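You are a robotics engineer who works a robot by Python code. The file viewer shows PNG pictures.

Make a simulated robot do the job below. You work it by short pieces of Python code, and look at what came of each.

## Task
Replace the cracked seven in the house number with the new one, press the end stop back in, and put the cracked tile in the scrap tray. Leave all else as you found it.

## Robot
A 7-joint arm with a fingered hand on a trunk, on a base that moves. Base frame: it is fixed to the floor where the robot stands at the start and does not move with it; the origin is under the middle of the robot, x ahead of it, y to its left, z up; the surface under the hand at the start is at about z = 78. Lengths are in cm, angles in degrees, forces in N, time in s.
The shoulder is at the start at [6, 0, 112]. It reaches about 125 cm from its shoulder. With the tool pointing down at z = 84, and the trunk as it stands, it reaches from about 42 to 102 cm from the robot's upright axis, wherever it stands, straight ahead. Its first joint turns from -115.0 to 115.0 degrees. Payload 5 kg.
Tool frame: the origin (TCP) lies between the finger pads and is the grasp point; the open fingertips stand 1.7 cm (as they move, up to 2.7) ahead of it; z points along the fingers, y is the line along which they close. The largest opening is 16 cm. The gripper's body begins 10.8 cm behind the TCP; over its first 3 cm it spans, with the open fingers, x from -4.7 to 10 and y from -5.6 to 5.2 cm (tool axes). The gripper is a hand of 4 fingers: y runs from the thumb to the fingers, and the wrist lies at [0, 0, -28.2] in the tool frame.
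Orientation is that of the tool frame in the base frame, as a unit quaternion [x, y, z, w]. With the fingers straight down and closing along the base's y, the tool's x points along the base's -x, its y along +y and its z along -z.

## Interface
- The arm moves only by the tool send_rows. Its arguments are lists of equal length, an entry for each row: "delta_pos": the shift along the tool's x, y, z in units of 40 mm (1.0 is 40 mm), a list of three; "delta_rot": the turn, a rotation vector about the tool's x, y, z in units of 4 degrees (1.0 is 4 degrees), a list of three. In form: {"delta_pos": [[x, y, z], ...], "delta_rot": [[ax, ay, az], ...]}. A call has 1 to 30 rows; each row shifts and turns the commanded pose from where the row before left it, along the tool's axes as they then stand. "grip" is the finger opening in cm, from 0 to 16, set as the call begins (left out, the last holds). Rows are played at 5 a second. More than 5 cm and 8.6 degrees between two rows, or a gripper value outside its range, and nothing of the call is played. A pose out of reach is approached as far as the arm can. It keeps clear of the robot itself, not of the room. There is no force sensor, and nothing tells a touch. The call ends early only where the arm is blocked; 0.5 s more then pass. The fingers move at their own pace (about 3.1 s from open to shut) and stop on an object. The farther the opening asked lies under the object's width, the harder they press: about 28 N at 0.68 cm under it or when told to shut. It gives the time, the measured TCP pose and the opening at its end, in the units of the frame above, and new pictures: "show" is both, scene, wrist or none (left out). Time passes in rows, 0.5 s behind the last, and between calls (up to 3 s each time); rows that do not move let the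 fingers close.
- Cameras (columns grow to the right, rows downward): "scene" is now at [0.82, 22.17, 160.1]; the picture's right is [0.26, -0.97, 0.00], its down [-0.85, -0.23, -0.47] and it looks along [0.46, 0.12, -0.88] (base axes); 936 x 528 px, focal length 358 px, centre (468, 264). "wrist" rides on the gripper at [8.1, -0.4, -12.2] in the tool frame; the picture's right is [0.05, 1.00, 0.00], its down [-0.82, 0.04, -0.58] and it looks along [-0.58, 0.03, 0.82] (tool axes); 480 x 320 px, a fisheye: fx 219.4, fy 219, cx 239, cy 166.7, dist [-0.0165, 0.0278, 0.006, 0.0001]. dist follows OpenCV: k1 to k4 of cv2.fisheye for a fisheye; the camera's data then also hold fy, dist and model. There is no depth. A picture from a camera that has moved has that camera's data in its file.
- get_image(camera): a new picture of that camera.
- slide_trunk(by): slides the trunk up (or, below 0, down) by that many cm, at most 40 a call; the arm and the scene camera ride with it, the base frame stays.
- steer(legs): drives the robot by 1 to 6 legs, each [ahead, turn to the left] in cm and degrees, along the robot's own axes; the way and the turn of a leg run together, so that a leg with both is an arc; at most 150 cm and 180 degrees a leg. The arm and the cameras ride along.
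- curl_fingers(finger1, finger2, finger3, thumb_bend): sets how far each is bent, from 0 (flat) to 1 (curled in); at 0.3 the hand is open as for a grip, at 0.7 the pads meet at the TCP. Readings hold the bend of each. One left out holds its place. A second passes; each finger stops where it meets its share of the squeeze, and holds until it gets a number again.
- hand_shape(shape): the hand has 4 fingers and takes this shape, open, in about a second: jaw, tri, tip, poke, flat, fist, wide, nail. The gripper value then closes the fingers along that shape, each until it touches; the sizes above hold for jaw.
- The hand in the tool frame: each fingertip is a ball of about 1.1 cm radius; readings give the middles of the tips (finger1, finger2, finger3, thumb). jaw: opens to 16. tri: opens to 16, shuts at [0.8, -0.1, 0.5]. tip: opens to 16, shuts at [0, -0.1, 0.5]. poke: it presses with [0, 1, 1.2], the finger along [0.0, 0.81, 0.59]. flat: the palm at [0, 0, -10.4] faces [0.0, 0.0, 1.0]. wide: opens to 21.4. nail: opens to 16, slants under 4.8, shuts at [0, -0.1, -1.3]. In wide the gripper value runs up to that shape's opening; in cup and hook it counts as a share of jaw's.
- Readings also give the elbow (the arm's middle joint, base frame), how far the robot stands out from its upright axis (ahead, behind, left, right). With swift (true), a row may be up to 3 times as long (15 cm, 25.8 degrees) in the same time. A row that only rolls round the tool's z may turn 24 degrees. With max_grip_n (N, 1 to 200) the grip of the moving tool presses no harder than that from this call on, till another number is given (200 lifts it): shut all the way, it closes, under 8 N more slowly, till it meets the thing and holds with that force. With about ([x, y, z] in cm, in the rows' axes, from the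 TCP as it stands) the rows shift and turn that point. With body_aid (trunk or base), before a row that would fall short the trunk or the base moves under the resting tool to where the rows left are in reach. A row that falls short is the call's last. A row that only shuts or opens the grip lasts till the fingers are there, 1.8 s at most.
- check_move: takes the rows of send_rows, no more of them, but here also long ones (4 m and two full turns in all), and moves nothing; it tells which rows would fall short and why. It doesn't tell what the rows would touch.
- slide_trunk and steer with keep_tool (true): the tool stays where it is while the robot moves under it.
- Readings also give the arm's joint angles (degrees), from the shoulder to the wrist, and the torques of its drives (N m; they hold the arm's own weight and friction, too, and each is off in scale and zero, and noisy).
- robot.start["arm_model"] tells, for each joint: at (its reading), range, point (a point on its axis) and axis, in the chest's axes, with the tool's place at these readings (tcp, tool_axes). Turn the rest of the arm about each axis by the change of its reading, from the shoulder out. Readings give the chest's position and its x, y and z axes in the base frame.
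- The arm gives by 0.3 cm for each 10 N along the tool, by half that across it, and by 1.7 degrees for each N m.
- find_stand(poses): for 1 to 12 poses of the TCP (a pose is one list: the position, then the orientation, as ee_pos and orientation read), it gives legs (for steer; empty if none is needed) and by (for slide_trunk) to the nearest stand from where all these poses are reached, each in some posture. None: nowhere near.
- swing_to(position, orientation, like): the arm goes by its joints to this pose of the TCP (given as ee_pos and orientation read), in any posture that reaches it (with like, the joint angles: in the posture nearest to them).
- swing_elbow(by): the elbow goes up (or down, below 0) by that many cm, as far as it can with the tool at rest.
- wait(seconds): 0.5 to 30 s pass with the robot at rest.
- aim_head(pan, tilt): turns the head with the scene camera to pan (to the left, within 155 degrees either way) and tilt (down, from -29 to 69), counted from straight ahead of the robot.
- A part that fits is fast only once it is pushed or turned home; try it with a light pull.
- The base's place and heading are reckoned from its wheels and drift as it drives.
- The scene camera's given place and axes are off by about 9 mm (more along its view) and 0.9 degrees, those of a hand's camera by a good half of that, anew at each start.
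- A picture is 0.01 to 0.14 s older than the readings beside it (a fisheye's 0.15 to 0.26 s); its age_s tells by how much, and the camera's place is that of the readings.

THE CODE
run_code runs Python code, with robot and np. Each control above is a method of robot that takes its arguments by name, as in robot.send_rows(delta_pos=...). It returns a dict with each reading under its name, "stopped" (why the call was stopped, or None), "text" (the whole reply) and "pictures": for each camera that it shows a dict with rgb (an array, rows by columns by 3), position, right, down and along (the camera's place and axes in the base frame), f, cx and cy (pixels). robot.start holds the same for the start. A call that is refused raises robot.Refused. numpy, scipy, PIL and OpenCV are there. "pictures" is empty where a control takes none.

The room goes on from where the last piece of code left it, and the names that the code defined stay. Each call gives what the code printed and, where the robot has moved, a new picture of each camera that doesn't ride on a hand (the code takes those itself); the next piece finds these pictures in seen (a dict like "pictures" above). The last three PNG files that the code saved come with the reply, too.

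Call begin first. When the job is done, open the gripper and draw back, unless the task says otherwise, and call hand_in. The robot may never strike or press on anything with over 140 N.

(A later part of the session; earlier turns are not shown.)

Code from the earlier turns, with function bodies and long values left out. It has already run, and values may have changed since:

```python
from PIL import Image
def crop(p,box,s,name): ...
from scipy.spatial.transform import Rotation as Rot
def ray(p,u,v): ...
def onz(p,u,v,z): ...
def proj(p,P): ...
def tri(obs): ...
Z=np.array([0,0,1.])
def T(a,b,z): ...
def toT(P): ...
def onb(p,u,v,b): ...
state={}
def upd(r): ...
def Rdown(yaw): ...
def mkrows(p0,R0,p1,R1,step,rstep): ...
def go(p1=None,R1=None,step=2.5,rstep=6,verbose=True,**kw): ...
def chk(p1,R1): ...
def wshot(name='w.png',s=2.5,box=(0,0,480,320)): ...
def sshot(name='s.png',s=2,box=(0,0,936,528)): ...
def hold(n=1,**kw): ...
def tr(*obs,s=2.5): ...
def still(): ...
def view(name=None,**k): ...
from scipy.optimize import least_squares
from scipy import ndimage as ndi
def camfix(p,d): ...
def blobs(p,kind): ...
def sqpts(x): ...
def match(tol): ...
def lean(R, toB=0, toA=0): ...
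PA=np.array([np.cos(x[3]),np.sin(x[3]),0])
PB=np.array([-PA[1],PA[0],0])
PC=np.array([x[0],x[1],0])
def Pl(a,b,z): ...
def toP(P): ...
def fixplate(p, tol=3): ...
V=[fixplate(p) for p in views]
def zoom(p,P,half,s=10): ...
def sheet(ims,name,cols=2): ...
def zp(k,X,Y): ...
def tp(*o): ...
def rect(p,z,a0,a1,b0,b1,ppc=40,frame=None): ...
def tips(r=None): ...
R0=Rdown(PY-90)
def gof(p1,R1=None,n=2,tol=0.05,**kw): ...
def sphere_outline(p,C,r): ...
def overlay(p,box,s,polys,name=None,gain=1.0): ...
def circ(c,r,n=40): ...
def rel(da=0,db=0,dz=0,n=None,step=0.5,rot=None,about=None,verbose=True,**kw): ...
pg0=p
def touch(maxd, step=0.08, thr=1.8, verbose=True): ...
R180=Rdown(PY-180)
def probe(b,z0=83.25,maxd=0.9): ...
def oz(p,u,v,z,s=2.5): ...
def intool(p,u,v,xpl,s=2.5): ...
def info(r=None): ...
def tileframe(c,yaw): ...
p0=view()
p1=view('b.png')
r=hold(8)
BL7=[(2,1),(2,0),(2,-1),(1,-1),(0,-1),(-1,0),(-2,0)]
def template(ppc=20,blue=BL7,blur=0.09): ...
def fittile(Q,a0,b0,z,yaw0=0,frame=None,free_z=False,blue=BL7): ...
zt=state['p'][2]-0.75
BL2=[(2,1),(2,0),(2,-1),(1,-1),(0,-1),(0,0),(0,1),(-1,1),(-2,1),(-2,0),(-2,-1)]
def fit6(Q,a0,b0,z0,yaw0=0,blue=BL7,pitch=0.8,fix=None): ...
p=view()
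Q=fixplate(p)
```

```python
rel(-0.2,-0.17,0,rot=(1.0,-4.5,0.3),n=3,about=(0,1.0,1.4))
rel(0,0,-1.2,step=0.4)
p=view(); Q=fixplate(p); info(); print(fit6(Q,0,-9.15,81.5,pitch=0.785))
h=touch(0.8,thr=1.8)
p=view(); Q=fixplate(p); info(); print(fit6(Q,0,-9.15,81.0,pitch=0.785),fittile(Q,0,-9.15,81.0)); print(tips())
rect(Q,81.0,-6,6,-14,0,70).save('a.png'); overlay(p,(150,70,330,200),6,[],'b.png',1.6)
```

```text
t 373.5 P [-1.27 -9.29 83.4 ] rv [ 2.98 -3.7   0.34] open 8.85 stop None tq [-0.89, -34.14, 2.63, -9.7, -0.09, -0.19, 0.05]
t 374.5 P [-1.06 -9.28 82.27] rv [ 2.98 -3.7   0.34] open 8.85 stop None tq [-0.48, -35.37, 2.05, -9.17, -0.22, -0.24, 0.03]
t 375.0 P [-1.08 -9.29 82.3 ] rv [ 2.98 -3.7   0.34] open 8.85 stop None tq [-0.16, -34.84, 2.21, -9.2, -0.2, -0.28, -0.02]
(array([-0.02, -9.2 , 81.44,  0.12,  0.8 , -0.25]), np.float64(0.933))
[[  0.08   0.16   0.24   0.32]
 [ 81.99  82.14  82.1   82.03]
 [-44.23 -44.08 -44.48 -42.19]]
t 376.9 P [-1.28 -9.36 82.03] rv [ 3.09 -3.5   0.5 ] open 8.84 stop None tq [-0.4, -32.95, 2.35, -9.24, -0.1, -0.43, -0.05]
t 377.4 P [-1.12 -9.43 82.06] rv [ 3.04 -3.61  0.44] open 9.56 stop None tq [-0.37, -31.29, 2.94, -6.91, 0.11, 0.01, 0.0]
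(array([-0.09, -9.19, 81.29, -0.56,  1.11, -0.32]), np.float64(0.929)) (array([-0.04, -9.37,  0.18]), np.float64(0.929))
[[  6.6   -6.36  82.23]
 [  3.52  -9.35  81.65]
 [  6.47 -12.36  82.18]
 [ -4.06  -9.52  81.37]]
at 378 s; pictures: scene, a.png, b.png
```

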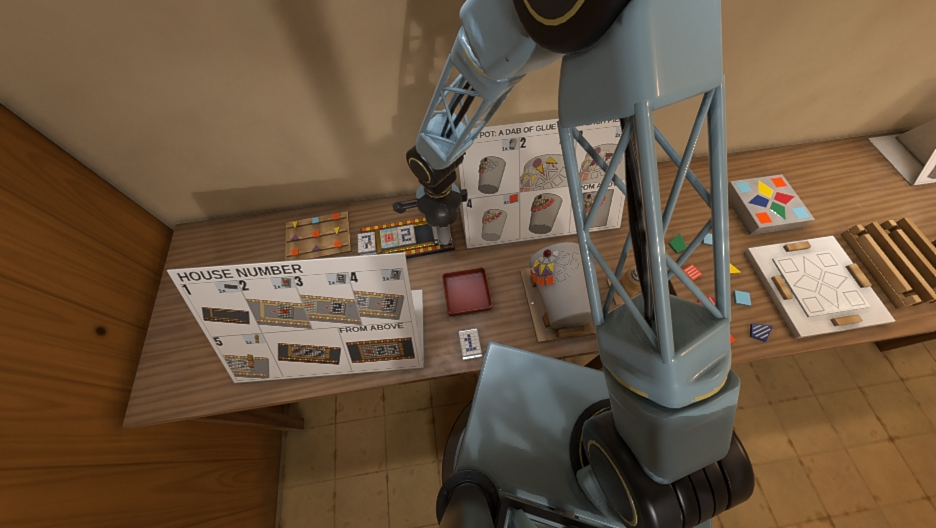

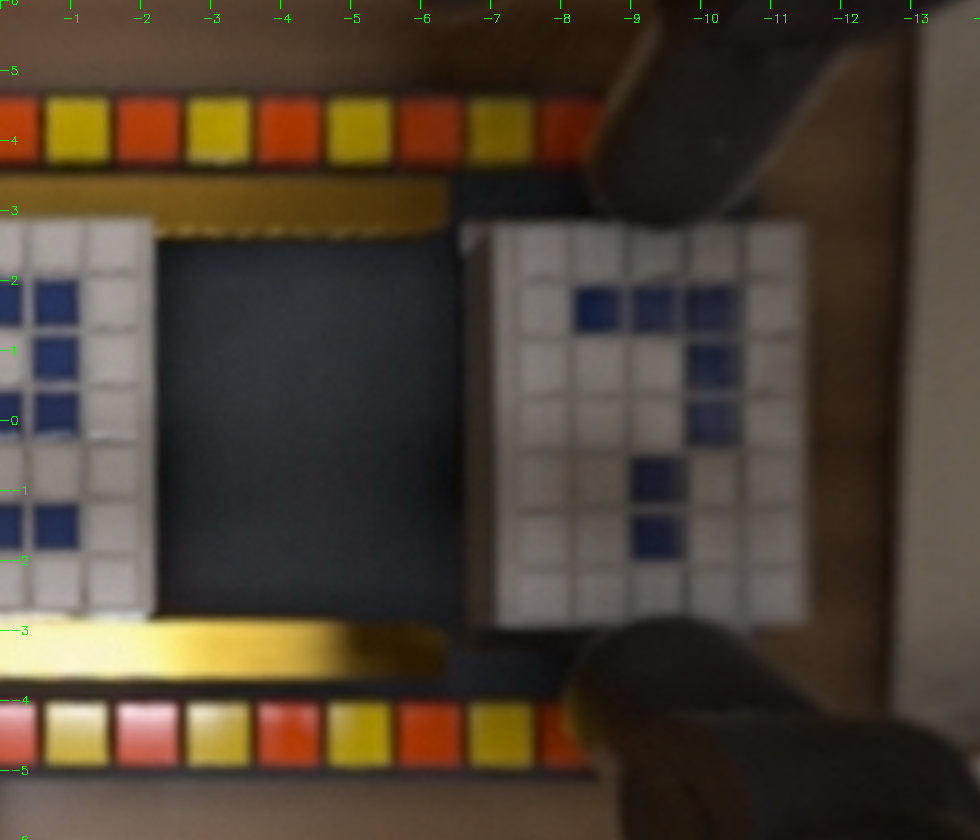

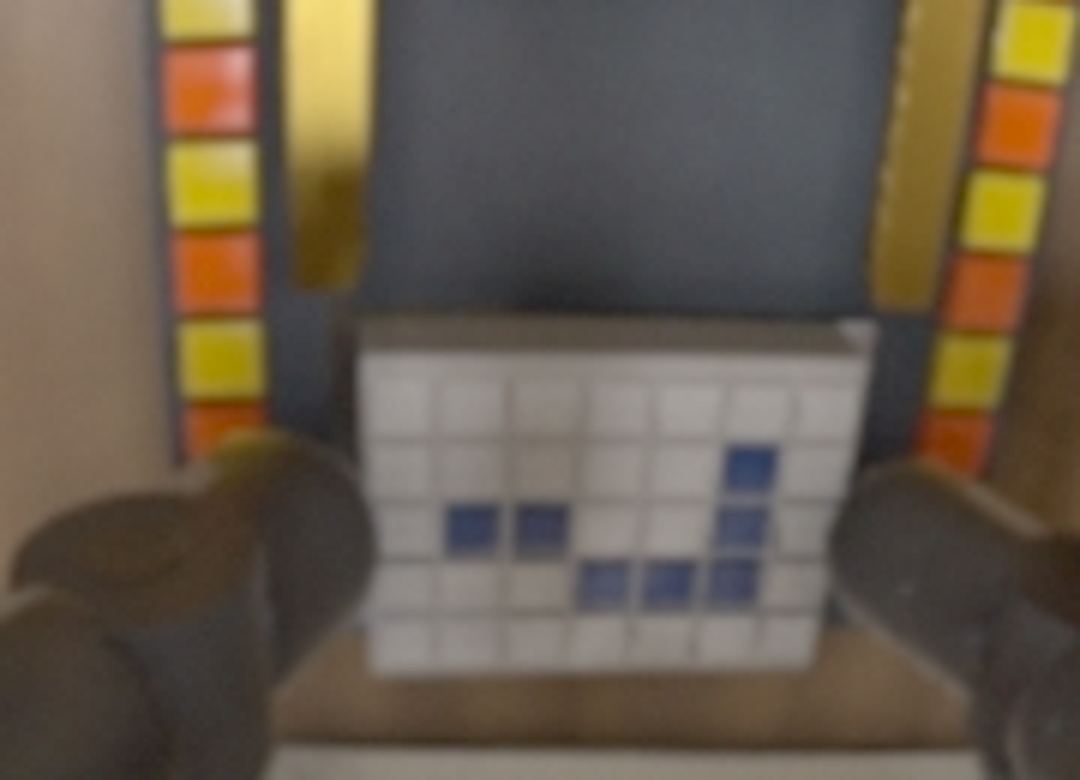

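```python
rel(0,0,0.2)
rel(0.06,0.12,0)
rel(0,0,-0.08)
r=upd(robot.curl_fingers(finger2=0.47,thumb_bend=0.55)); print(r['fingertips'],r['bend'])
r=hold(3); info(); print(r['fingertips'],r['bend'])
p=view(); Q=fixplate(p); print(fit6(Q,0,-9.15,81.0,pitch=0.785),fittile(Q,0,-9.15,81.0))
overlay(p,(150,70,330,200),6,[],'b.png',1.6)
```

```text
t 378.2 P [-1.23 -9.42 82.07] rv [ 3.09 -3.5   0.5 ] open 11.26 stop None tq [-0.52, -34.59, 2.02, -8.53, -0.23, -0.19, 0.03]
t 378.9 P [-1.3  -9.29 81.99] rv [ 3.09 -3.5   0.5 ] open 11.48 stop None tq [-0.62, -34.68, 2.12, -9.69, -0.25, -0.3, 0.05]
t 379.2 P [-1.28 -9.28 81.96] rv [ 3.09 -3.5   0.5 ] open 11.48 stop None tq [-0.86, -34.35, 2.2, -9.6, -0.24, -0.3, 0.05]
[[2.92, 10.42, -0.39], [-0.07, 5.64, 0.73], [-3.01, 9.97, -0.18], [0.0, -4.49, 0.37]] [0.2, 0.47, 0.23, 0.54]
t 381.6 P [-1.17 -9.3  82.  ] rv [ 3.09 -3.5   0.5 ] open 14.06 stop None tq [-0.06, -34.46, 2.35, -9.1, -0.12, -0.22, 0.0]
[[2.98, 10.9, -0.47], [0.0, 5.6, 0.6], [-3.0, 10.76, -0.53], [-0.02, -4.33, 0.39]] [0.16, 0.47, 0.17, 0.55]
(array([ 0.05, -9.11, 81.05,  0.26,  0.08,  0.26]), np.float64(0.933)) (array([ 0.05, -9.14,  0.4 ]), np.float64(0.93))
at 382 s; pictures: scene, b.png
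```

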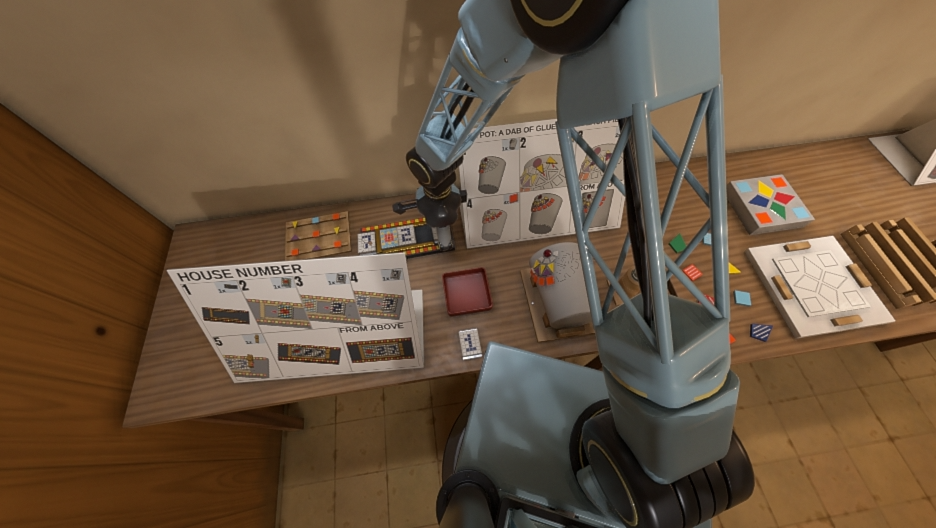

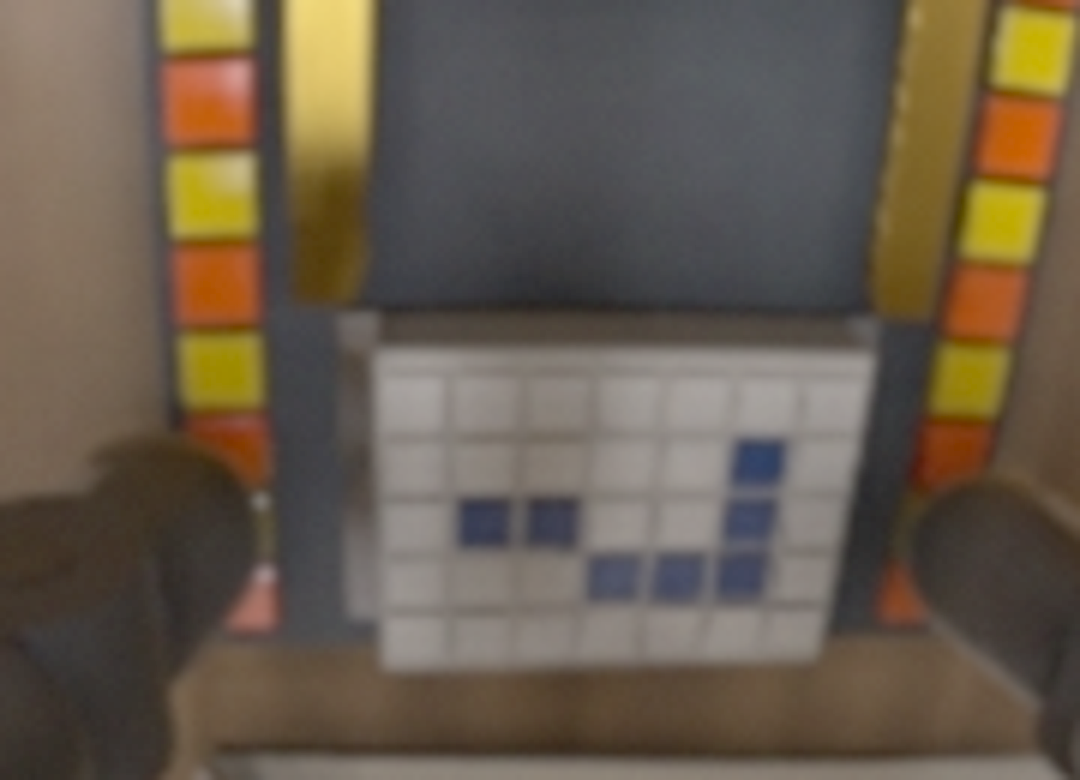

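```python
rel(0,0,0.6,n=3); rel(0,0.3,4,step=0.8)
go(Pl(0,-5,91),R0)
hold(1,max_grip_n=200)
upd(robot.hand_shape(shape='poke')); r=hold(6); print(r['fingertips'],r['bend'])
RL=lean(R0,30)
go(Pl(0,-7,88),RL,rstep=5)
gof(Pl(0.05,-12.9,85),RL,step=1.2)
print(tips())
p=view('a.png')
sshot('b.png',6,(360,140,520,280))
```

```text
t 383.2 P [-1.14 -9.3  82.52] rv [ 3.09 -3.5   0.5 ] open 14.91 stop None tq [0.32, -35.25, 2.64, -9.61, -0.1, -0.19, -0.04]
t 384.9 P [-1.08 -8.94 86.66] rv [ 3.09 -3.51  0.34] open 15.69 stop None tq [-0.18, -33.05, 2.66, -10.39, -0.12, -0.17, -0.03]
t 385.9 P [-0.04 -4.89 90.99] rv [-0.47 -0.11 -0.11] open 15.69 stop None tq [0.57, -34.21, 3.12, -11.81, -0.18, -0.14, -0.06]
[[3.04, 1.37, -3.84], [-0.01, 1.41, -3.92], [-3.03, 1.44, -3.96], [-0.07, 0.0, 0.41]] [0.8, 0.8, 0.81, 0.35]
t 390.8 P [-0.06 -7.08 88.  ] rv [-26.36 -13.77  -0.09] open 0.01 stop None tq [-0.71, -38.57, 0.0, -10.53, -0.7, 0.76, 0.08]
t 393.5 P [ -0.14 -13.01  84.85] rv [-26.58 -13.91   0.01] open 0.01 stop None tq [-0.2, -38.31, -0.35, -9.92, -0.57, 0.9, 0.07]
[[  1.22  -8.45  86.66]
 [  1.25 -11.06  88.26]
 [  1.28 -13.65  89.8 ]
 [ -0.14 -13.27  84.53]]
at 394 s; pictures: scene, a.png, b.png
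```

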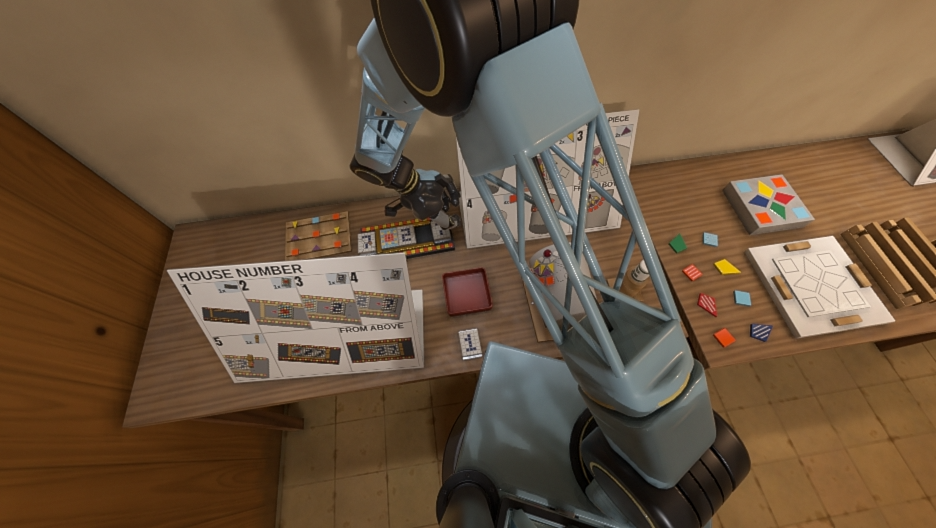

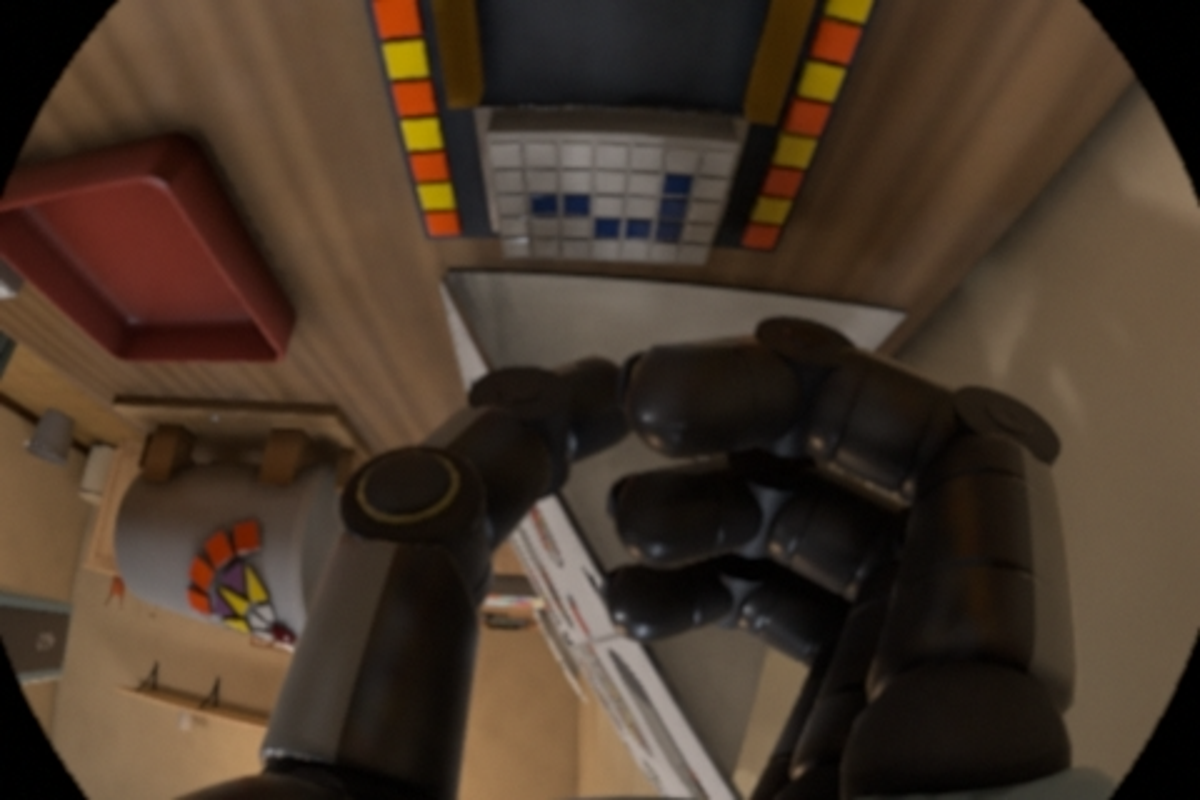

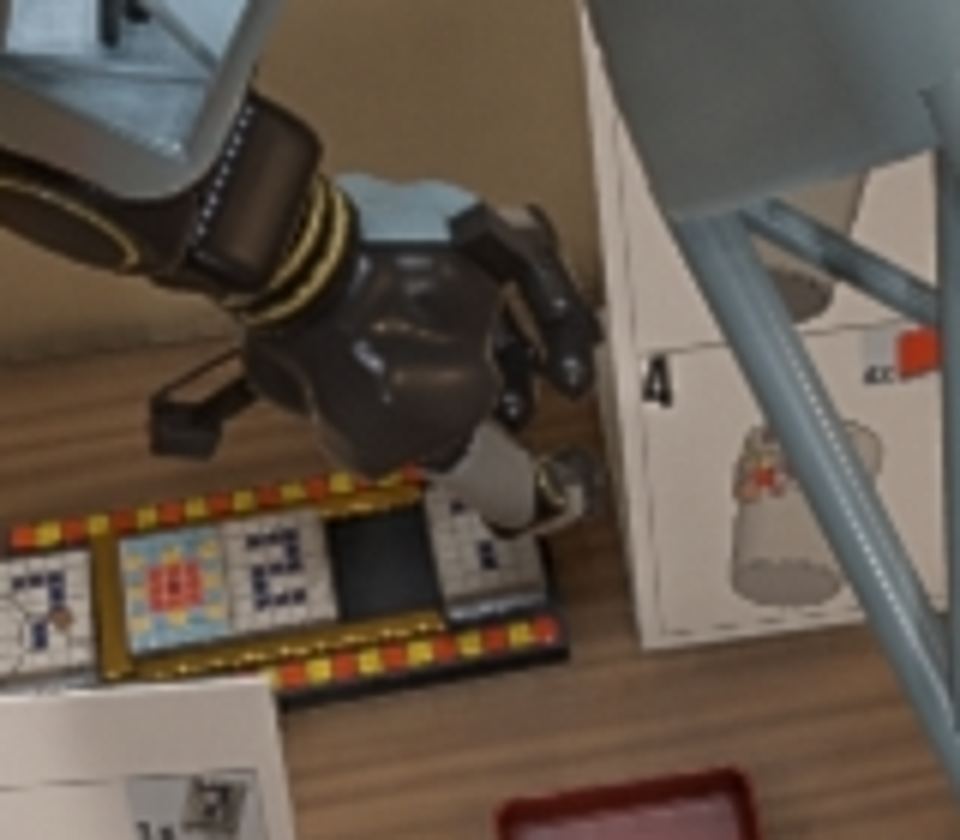

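```python
rel(0.15,0.3,0)
rel(0,0,82.05-state['p'][2],step=0.5)
print(tips()[3])
ims=[]
for i in range(5):
    r=rel(0,0.3,0,n=3)
    p=view(); Q=fixplate(p); tb=max(-9.12,toP(state['p'])[1]+0.93+2.2)
    print(Q['n'],fittile(Q,0.05,tb,81.0))
    if r['joint torques'][0]<-2.5: break
overlay(p,(140,0,340,170),5,[],'a.png',1.6)
```

```text
t 394.5 P [ -0.   -12.7   84.96] rv [-26.45 -13.7   -0.09] open 0.01 stop None tq [-0.72, -37.4, -0.08, -9.92, -0.52, 0.87, 0.07]
t 396.0 P [ -0.11 -12.69  82.03] rv [-26.68 -13.84   0.01] open 0.01 stop None tq [-0.5, -39.61, -0.68, -9.39, -0.63, 0.73, 0.08]
[ -0.11 -12.95  81.71]
t 396.7 P [  0.1  -12.46  81.95] rv [-26.43 -13.87   0.01] open 0.01 stop None tq [-0.43, -38.48, -0.54, -9.2, -0.61, 0.87, 0.08]
5 (array([ 0.16, -9.25,  0.93]), np.float64(0.864))
t 398.1 P [ -0.09 -12.06  81.89] rv [-26.43 -13.87   0.01] open 0.01 stop None tq [-0.53, -38.43, -0.46, -9.4, -0.56, 0.79, 0.09]
5 (array([-0.01, -9.05,  0.87]), np.float64(0.814))
t 399.6 P [  0.03 -11.67  81.86] rv [-26.43 -13.87   0.01] open 0.01 stop None tq [-0.48, -38.27, -0.07, -9.48, -0.52, 0.66, 0.08]
6 (array([-0.06, -8.65,  0.47]), np.float64(0.82))
t 400.9 P [  0.01 -11.31  81.86] rv [-26.46 -13.96   0.07] open 0.01 stop None tq [-0.56, -38.58, -0.25, -9.54, -0.5, 0.72, 0.07]
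6 (array([-0.08, -8.41,  0.48]), np.float64(0.82))
t 402.3 P [ -0.12 -11.05  81.87] rv [-26.52 -13.81   0.01] open 0.01 stop None tq [-1.07, -38.54, 0.0, -9.16, -0.51, 0.61, 0.07]
6 (array([-0.1 , -8.12,  0.25]), np.float64(0.826))
at 403 s; pictures: scene, a.png
```

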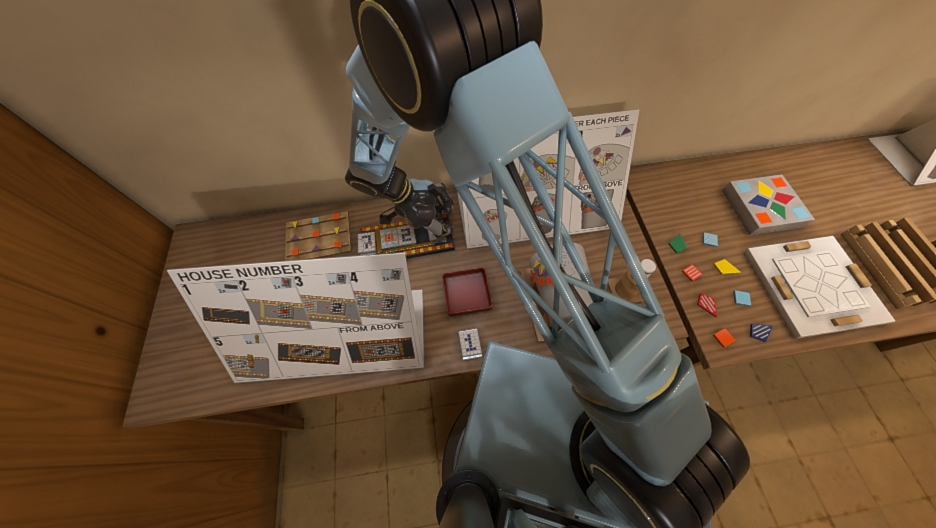

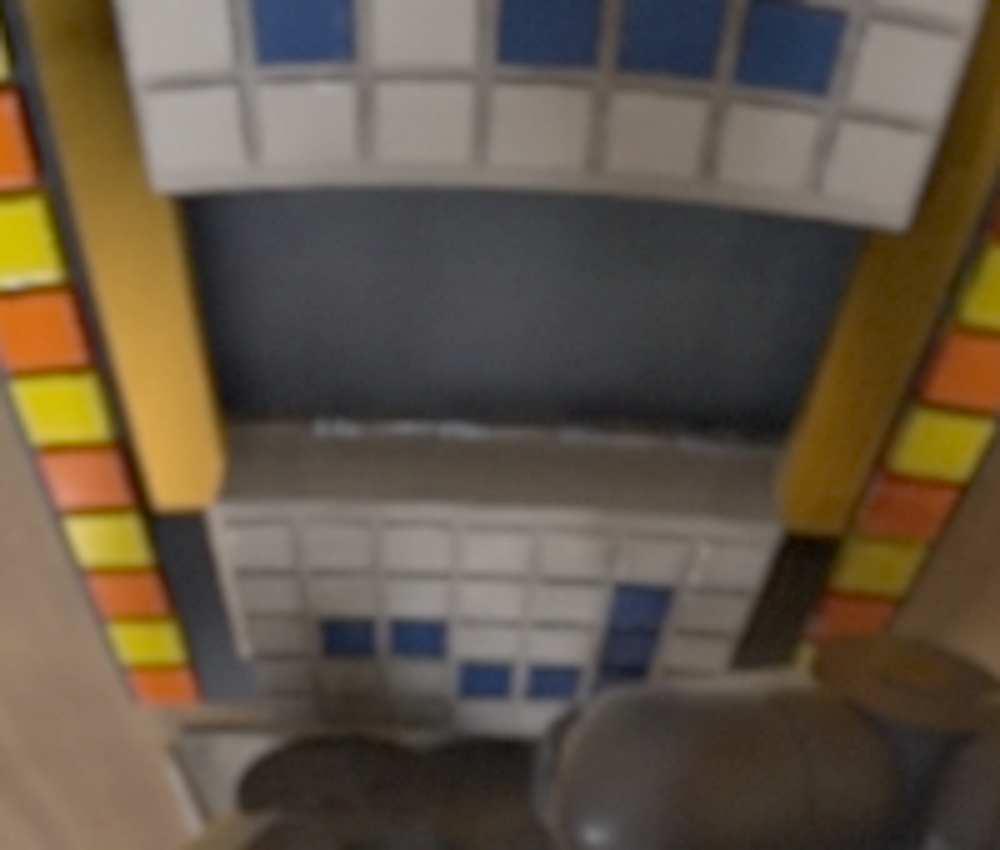

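```python
for i in range(6):
    r=rel(0,0.5,0,n=4)
    if r['joint torques'][0]<-2.8: print('force'); break
else:
    for i in range(8):
        r=rel(0,0.13,0,n=2)
        if r['joint torques'][0]<-2.3: print('force'); break
p=view(); overlay(p,(140,0,340,170),5,[],'a.png',1.6)
```

```text
t 404.0 P [ -0.01 -10.59  81.95] rv [-26.53 -13.81  -0.15] open 0.01 stop None tq [-0.46, -38.79, -0.15, -9.6, -0.55, 0.76, 0.06]
t 405.0 P [  0.04 -10.19  81.88] rv [-26.53 -13.81  -0.15] open 0.01 stop None tq [-0.34, -39.04, -0.03, -9.7, -0.56, 0.73, 0.03]
t 406.2 P [ 0.02 -9.7  81.77] rv [-26.53 -13.81  -0.15] open 0.01 stop None tq [-0.77, -38.91, 0.27, -9.75, -0.45, 0.74, 0.1]
t 407.2 P [-0.04 -9.17 81.91] rv [-26.53 -13.81  -0.15] open 0.01 stop None tq [-0.47, -39.03, -0.02, -9.9, -0.51, 0.75, 0.07]
t 408.4 P [-0.07 -8.56 81.8 ] rv [-26.53 -13.81  -0.15] open 0.01 stop None tq [-0.49, -39.85, 0.01, -9.43, -0.53, 0.71, 0.07]
t 409.3 P [ 0.12 -8.22 81.9 ] rv [-26.52 -13.81   0.01] open 0.01 stop None tq [-0.51, -39.29, 0.02, -9.99, -0.54, 0.7, 0.05]
t 410.1 P [ 0.04 -8.1  81.85] rv [-26.53 -13.81  -0.15] open 0.01 stop None tq [-0.22, -39.85, 0.08, -9.65, -0.52, 0.77, 0.05]
t 410.8 P [ 0.02 -7.91 81.92] rv [-26.53 -13.81  -0.15] open 0.01 stop None tq [-0.6, -39.82, 0.14, -9.84, -0.53, 0.58, 0.08]
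t 411.4 P [-0.05 -7.78 81.83] rv [-26.53 -13.81  -0.15] open 0.01 stop None tq [-0.48, -39.3, -0.07, -9.96, -0.6, 0.73, 0.07]
t 411.9 P [ 0.07 -7.75 81.89] rv [-26.53 -13.81  -0.15] open 0.01 stop None tq [-0.38, -39.4, 0.12, -9.75, -0.51, 0.63, 0.08]
t 412.4 P [ 0.13 -7.64 81.75] rv [-26.53 -13.81  -0.15] open 0.01 stop None tq [-0.64, -39.63, 0.26, -9.7, -0.47, 0.58, 0.03]
t 413.3 P [ 0.09 -7.34 81.76] rv [-26.59 -13.91  -0.15] open 0.01 stop None tq [-1.27, -39.71, 1.02, -10.12, -0.35, 0.31, 0.02]
t 414.0 P [-0.06 -7.19 81.85] rv [-26.59 -13.91  -0.15] open 0.01 stop None tq [-2.12, -39.45, 2.11, -10.96, -0.09, 0.07, 0.01]
t 414.5 P [ 0.01 -7.16 81.82] rv [-26.63 -13.75  -0.15] open 0.01 stop None tq [-3.25, -40.29, 2.82, -11.33, 0.03, -0.33, 0.01]
force
at 415 s; pictures: scene, a.png
```

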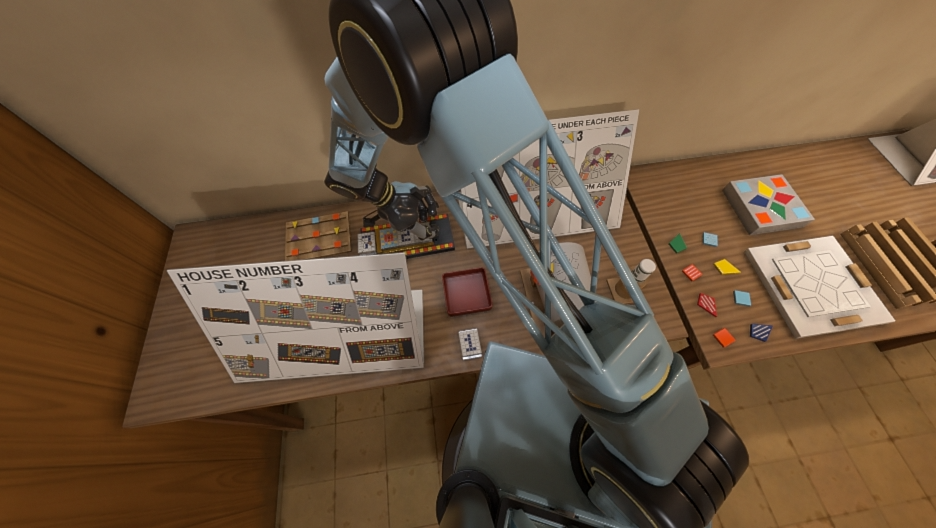

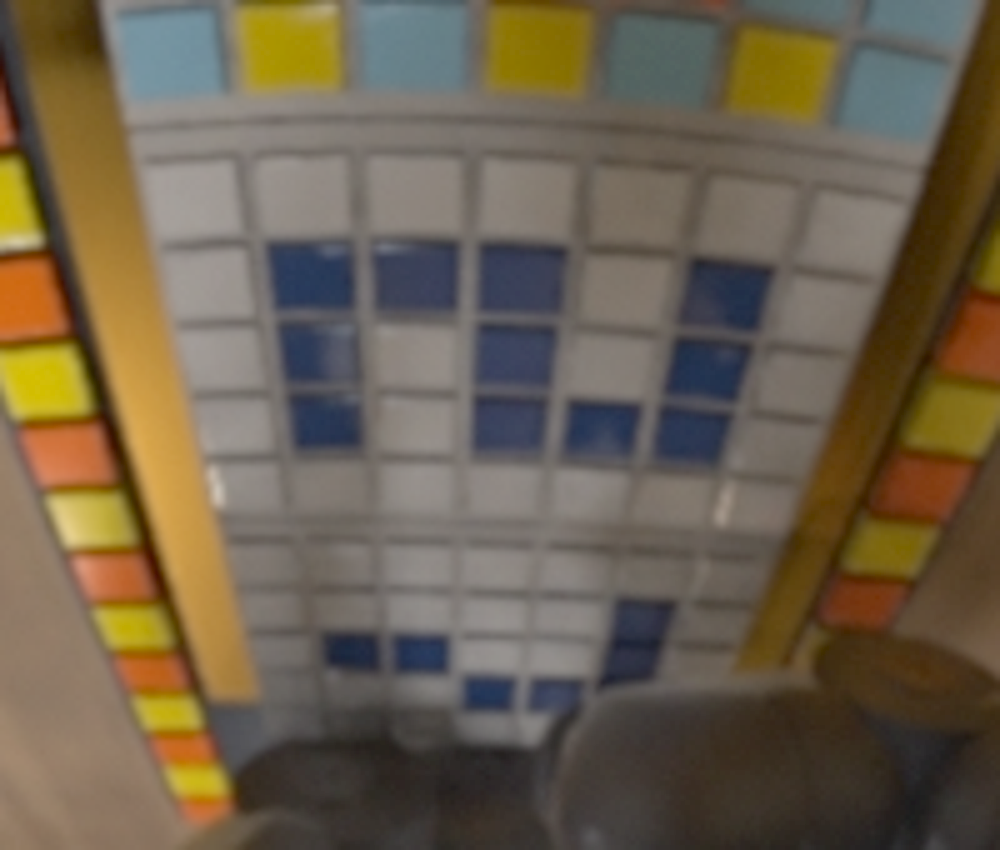

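```python
rel(0,-0.8,0.1,n=3); rel(0,0,3,step=0.8)
go(Pl(0,-6,90),R0,rstep=5)
upd(robot.hand_shape(shape='tip')); hold(grip=3.0); hold(2)
gof(Pl(0,-6,87),R0)
p=view(); Q=fixplate(p); Qh=Q; print(Q['n'],Q['dd'][:3],np.degrees(Q['dd'][3:]),fit6(Q,0,-4.4,81,pitch=0.785))
rect(Q,79.7,-7,6,-13,5,65).save('a.png')
go(Pl(0,-12+6,87),R0,verbose=False)
go(Pl(-2,2,91),R0)
go(Pl(-5,4,91),R180,rstep=6)
gof(Pl(-6.1,4.15,86),R180)
p=view('b.png'); Qs1=fixplate(p); print(Qs1['n'],Qs1['dd'][:3],np.degrees(Qs1['dd'][3:]))
```

```text
t 416.0 P [ 0.09 -7.86 81.98] rv [-26.52 -13.81   0.01] open 0.01 stop None tq [-0.05, -40.03, 0.23, -9.68, -0.51, 0.82, 0.0]
t 417.2 P [ 0.11 -7.88 84.91] rv [-26.43 -13.87   0.01] open 0.01 stop None tq [0.1, -39.69, -0.21, -10.2, -0.7, 0.74, 0.09]
t 419.6 P [-0.14 -5.83 90.14] rv [-0.23  0.28 -0.43] open 0.01 stop None tq [-0.23, -34.54, 3.13, -11.27, -0.15, 0.02, 0.0]
t 426.7 P [ 0.16 -5.89 87.07] rv [ 0.1  -0.06  0.08] open 3.03 stop None tq [-0.36, -34.71, 2.99, -11.01, -0.14, -0.05, 0.05]
24 [0.   0.01 0.05] [-0.17  0.    0.03] (array([ 0.03, -4.29, 81.  ,  3.38,  0.79, -0.4 ]), np.float64(0.912))
t 429.1 P [-1.99  2.13 91.24] rv [-0.06 -0.1   0.08] open 3.03 stop None tq [-0.3, -34.25, 4.02, -11.64, -0.09, -0.13, -0.03]
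t 432.7 P [-4.87  4.07 90.86] rv [ -0.02   0.46 -90.12] open 3.03 stop None tq [-0.44, -34.76, -0.96, -11.25, -0.19, -0.01, 0.0]
t 435.1 P [-6.02  4.08 86.06] rv [ -0.28   0.02 -90.15] open 3.03 stop None tq [0.62, -34.55, -0.84, -10.08, -0.12, 0.03, -0.06]
35 [-0.01 -0.06  0.07] [0.01 0.03 0.  ]
at 436 s; pictures: scene, a.png, b.png
```

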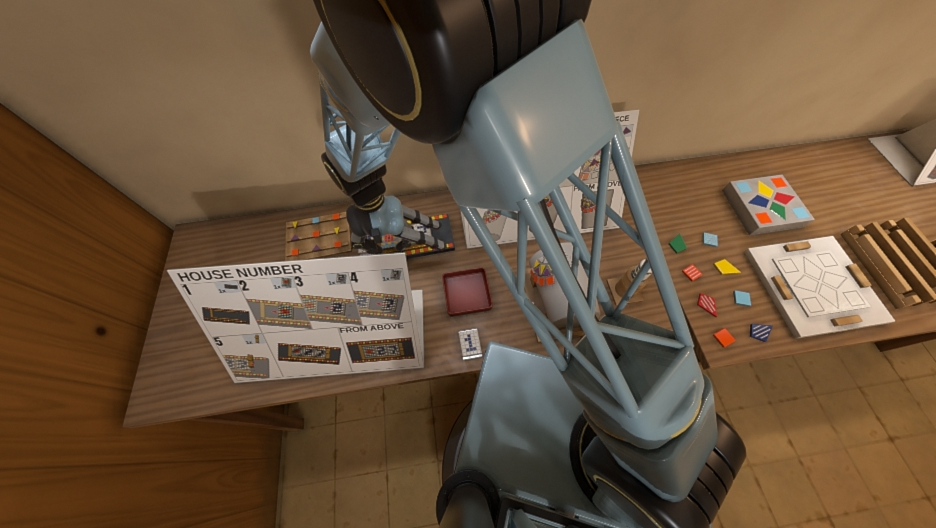

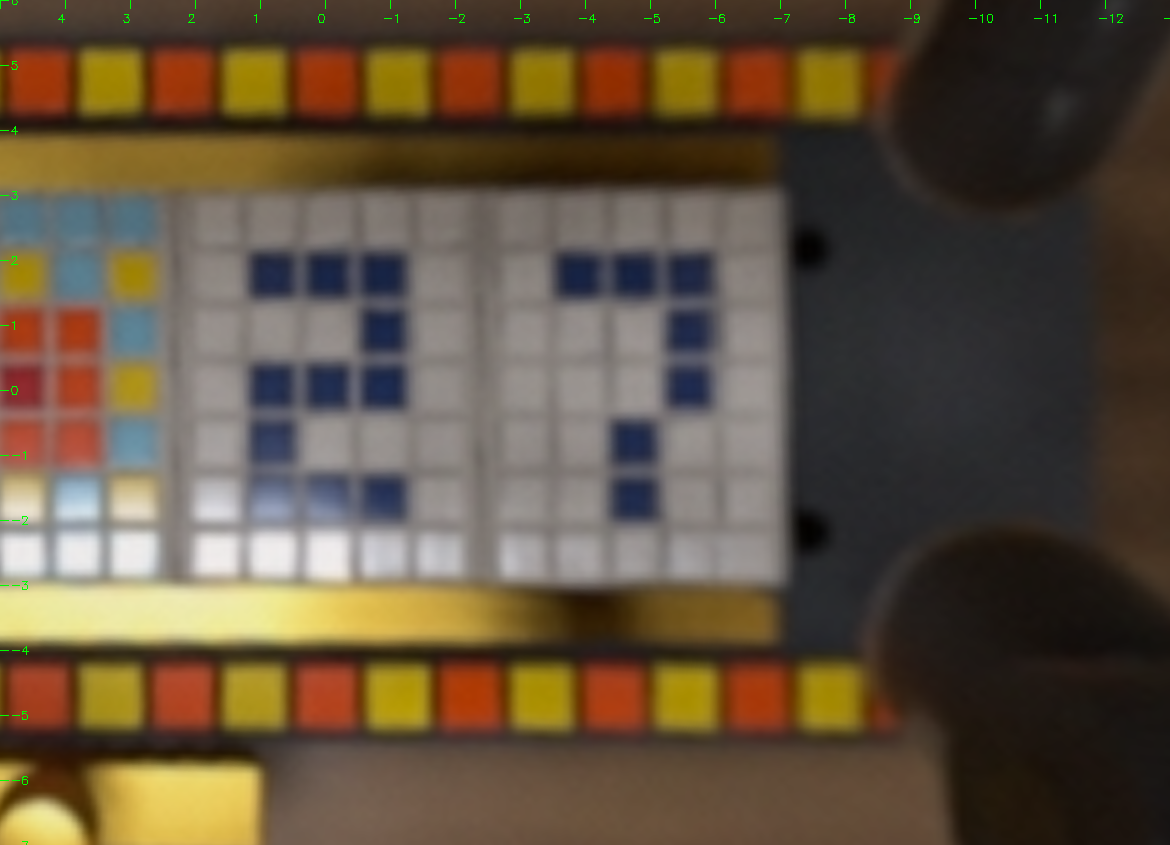

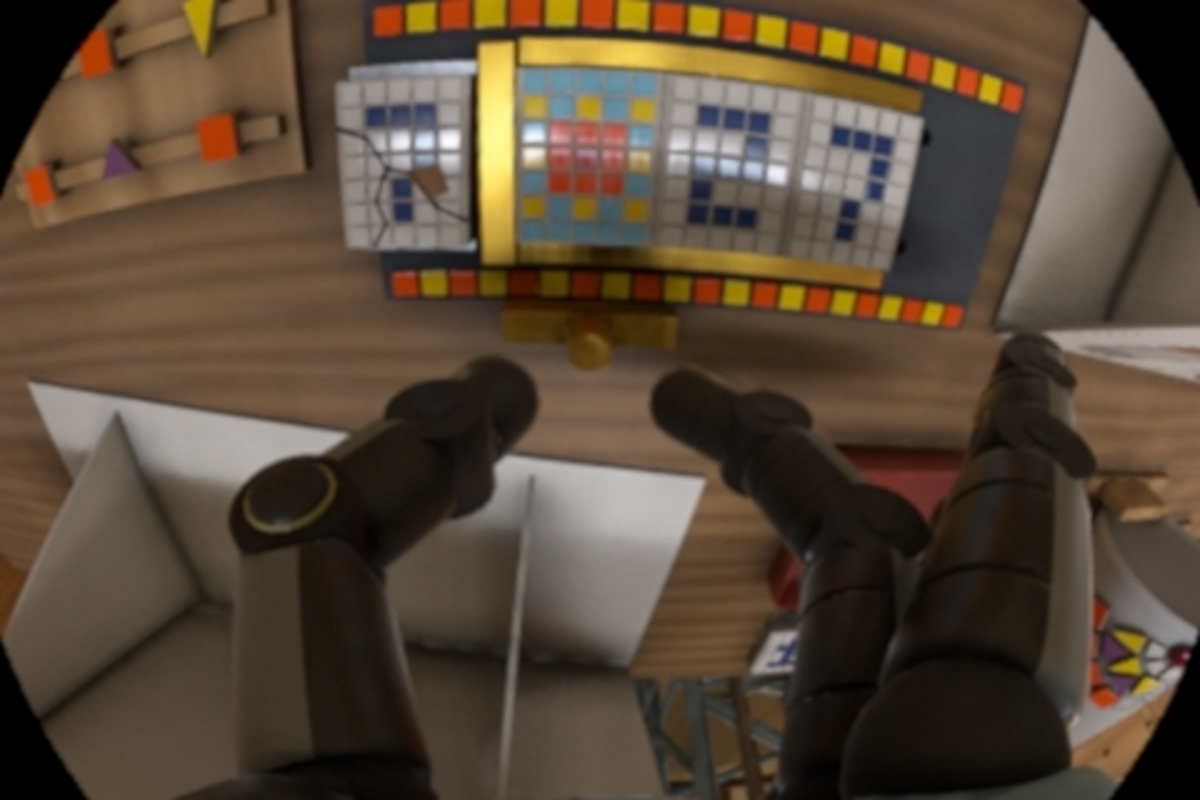

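```python
go(Pl(-5,3,91),R180)
go(Pl(-5.8,0,91),R0,rstep=6)
gof(Pl(-5.8,-3,86.5),R0)
p=view(); Qs2=fixplate(p); print(Qs2['n'],Qs2['dd'][:3],np.degrees(Qs2['dd'][3:]),toP(Qs2['position']))
def rg(Q,z,*a,**k):
    im=np.array(rect(Q,z,*a,**k)); return Image.fromarray((255*(im/255.)**(1/1.4)).astype(np.uint8))
sheet([rg(Qs2,80.07,-8.5,-4.5,0,8,85),rg(Qs2,81.8,-8.5,-4.5,0,8,85),rg(Qs1,80.07,-8.5,-4.5,0,8,85),rg(Qs1,81.8,-8.5,-4.5,0,8,85)],'a.png')
```

```text
t 436.6 P [-5.05  2.98 90.81] rv [ -0.28   0.02 -90.15] open 3.03 stop None tq [-0.34, -35.02, -0.75, -11.19, -0.19, 0.02, 0.02]
t 440.3 P [-5.74 -0.05 91.06] rv [ 0.23 -0.28  0.14] open 3.03 stop None tq [-0.4, -32.17, 3.02, -11.79, -0.23, -0.02, -0.01]
t 442.5 P [-5.57 -3.05 86.33] rv [-0.08 -0.35 -0.01] open 3.03 stop None tq [-0.14, -33.33, 3.26, -9.76, -0.09, -0.15, -0.02]
33 [-0.12 -0.03 -0.01] [ 0.05 -0.07 -0.09] [-6.04  5.32 98.54]
at 443 s; pictures: scene, a.png
```

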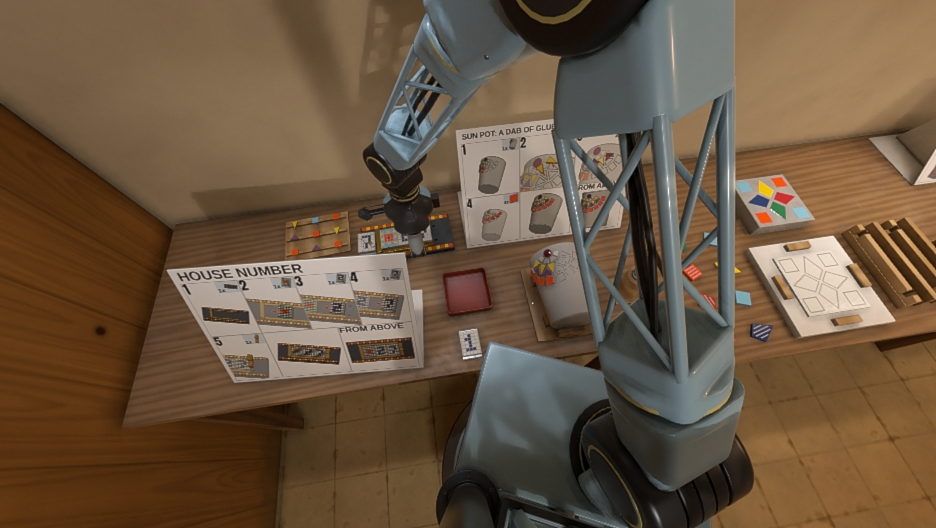

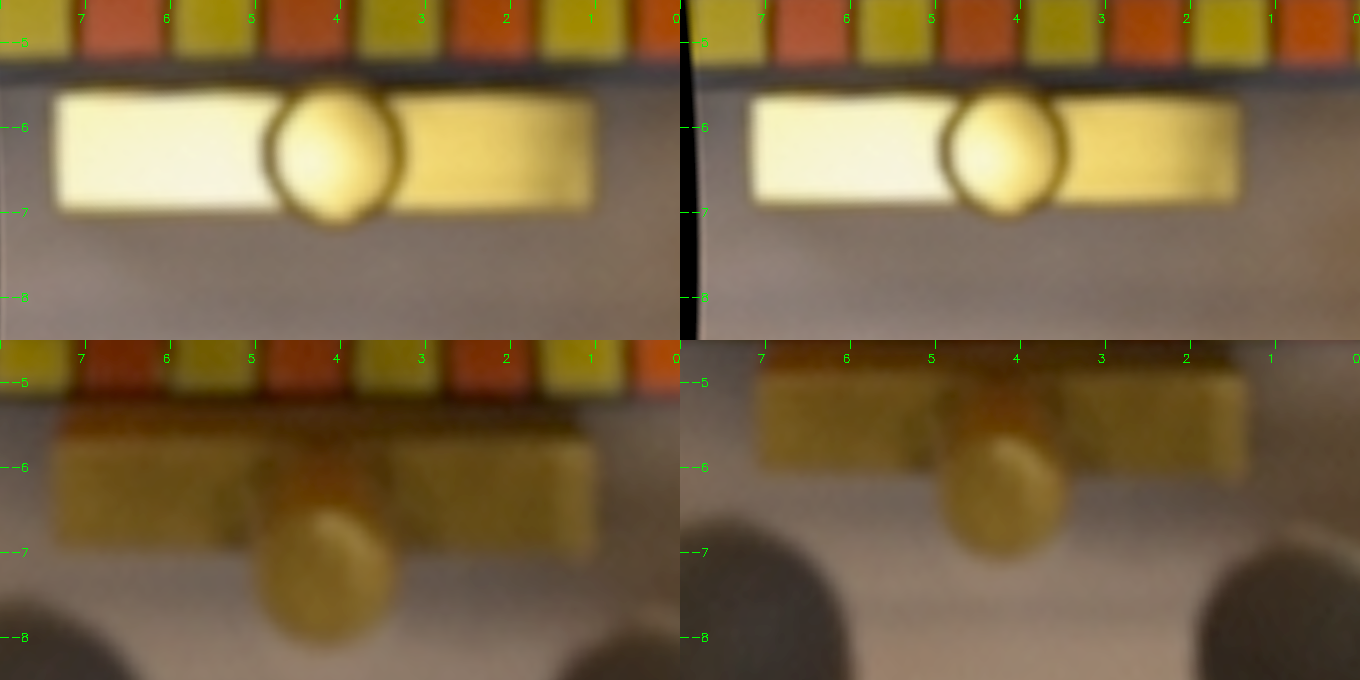

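```python
go(Pl(-5.8,0,91),R0)
go(Pl(-5.8,4,91),R180,rstep=6)
gof(Pl(-6.33,4.18,84.5),R180)
gof(Pl(-6.33,4.18,82.6),R180,step=0.5,n=1)
p=view(); Q=fixplate(p); print(Q['n'],Q['dd'][:3],np.degrees(Q['dd'][3:])); info()
def camP(Q): return toP(Q['position'])
print('cam now',camP(Q)); Qg0=fixplate(pg0); print('cam at first grasp',camP(Qg0),toP(pg0['tp']))
sheet([overlay(p,(190,110,290,190),7,[],None,1.7),overlay(pg0,(190,110,290,190),7,[],None,1.7)],'a.png')
```

```text
t 443.9 P [-6.03 -0.06 91.09] rv [-0.16 -0.04  0.08] open 3.03 stop None tq [-0.34, -31.91, 3.52, -11.52, -0.11, -0.06, -0.05]
t 447.4 P [-5.76  4.03 90.93] rv [ -0.18  -0.04 -90.12] open 3.03 stop None tq [-0.01, -33.88, -1.04, -11.63, -0.28, 0.14, -0.05]
t 449.7 P [-6.33  4.22 84.52] rv [  0.15  -0.24 -90.01] open 3.03 stop None tq [0.63, -35.59, -1.2, -10.21, -0.2, 0.12, -0.01]
t 451.2 P [-6.29  4.12 82.7 ] rv [  0.24   0.15 -90.01] open 3.03 stop None tq [-0.56, -36.08, -0.92, -10.02, -0.17, 0.12, 0.04]
24 [-0.09 -0.05  0.01] [-0.1  -0.17  0.12]
t 451.7 P [-6.26  4.15 82.72] rv [  0.24   0.15 -90.01] open 3.03 stop None tq [-0.08, -35.78, -0.73, -9.65, -0.17, 0.05, -0.01]
cam now [ 2.18  4.48 94.76]
cam at first grasp [-0.36  0.72 94.75] [-0.05 -7.55 82.73]
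at 452 s; pictures: scene, a.png
```

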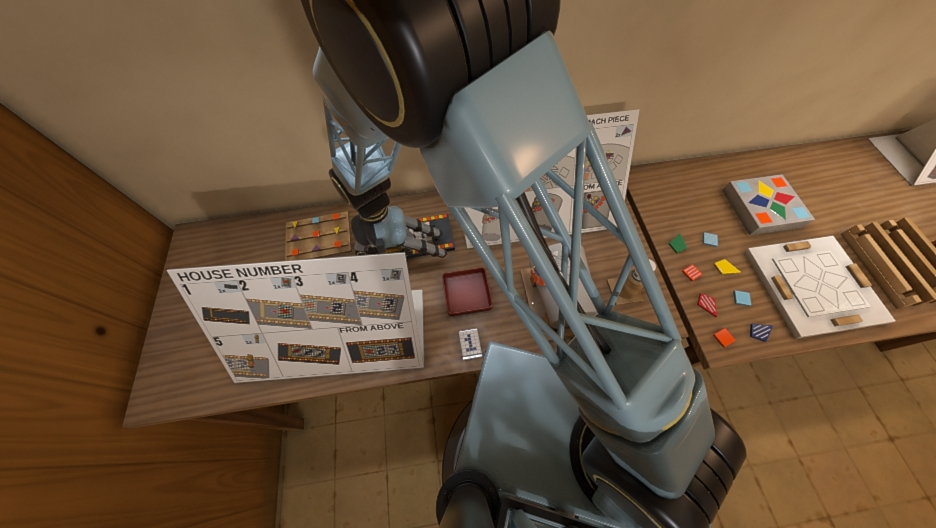

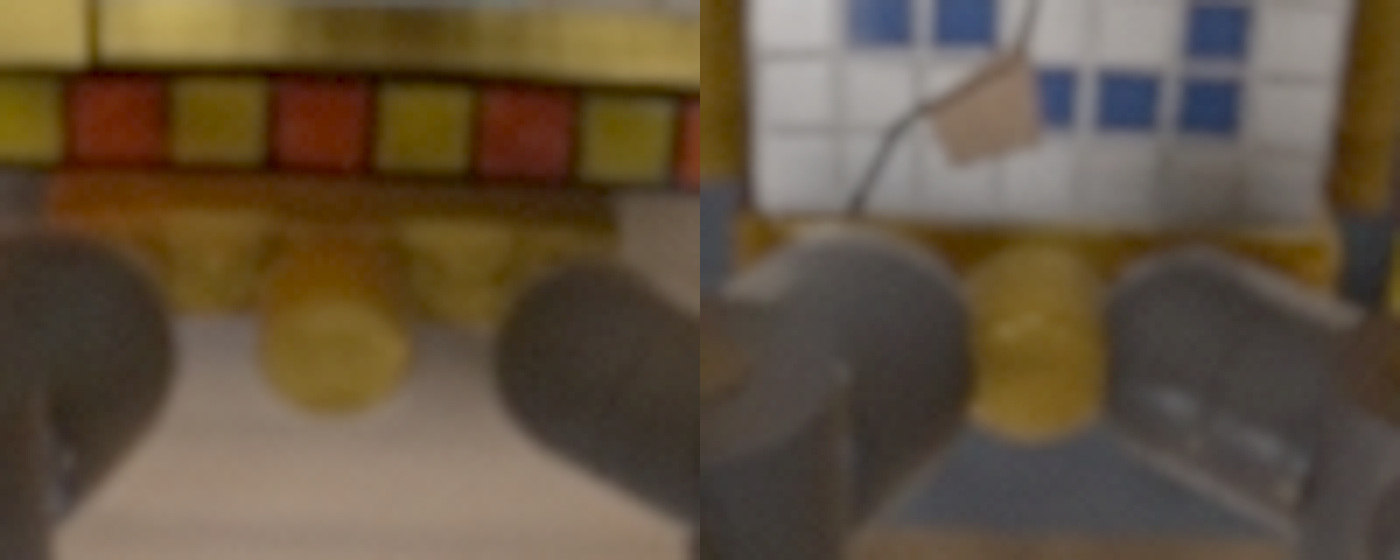

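```python
rel(-0.08,0,-0.5,n=4)
p=view(); info()
sheet([overlay(p,(190,110,290,190),7,[],None,1.7),overlay(pg0,(190,110,290,190),7,[],None,1.7)],'a.png')
```

```text
t 452.9 P [-6.26  4.31 82.01] rv [  0.24   0.15 -90.01] open 3.03 stop None tq [0.2, -36.01, -0.57, -9.37, -0.1, 0.08, -0.05]
t 453.4 P [-6.29  4.31 82.02] rv [  0.24   0.15 -90.01] open 3.03 stop None tq [-0.36, -36.0, -0.84, -9.66, -0.16, 0.08, 0.02]
at 453 s; pictures: scene, a.png
```

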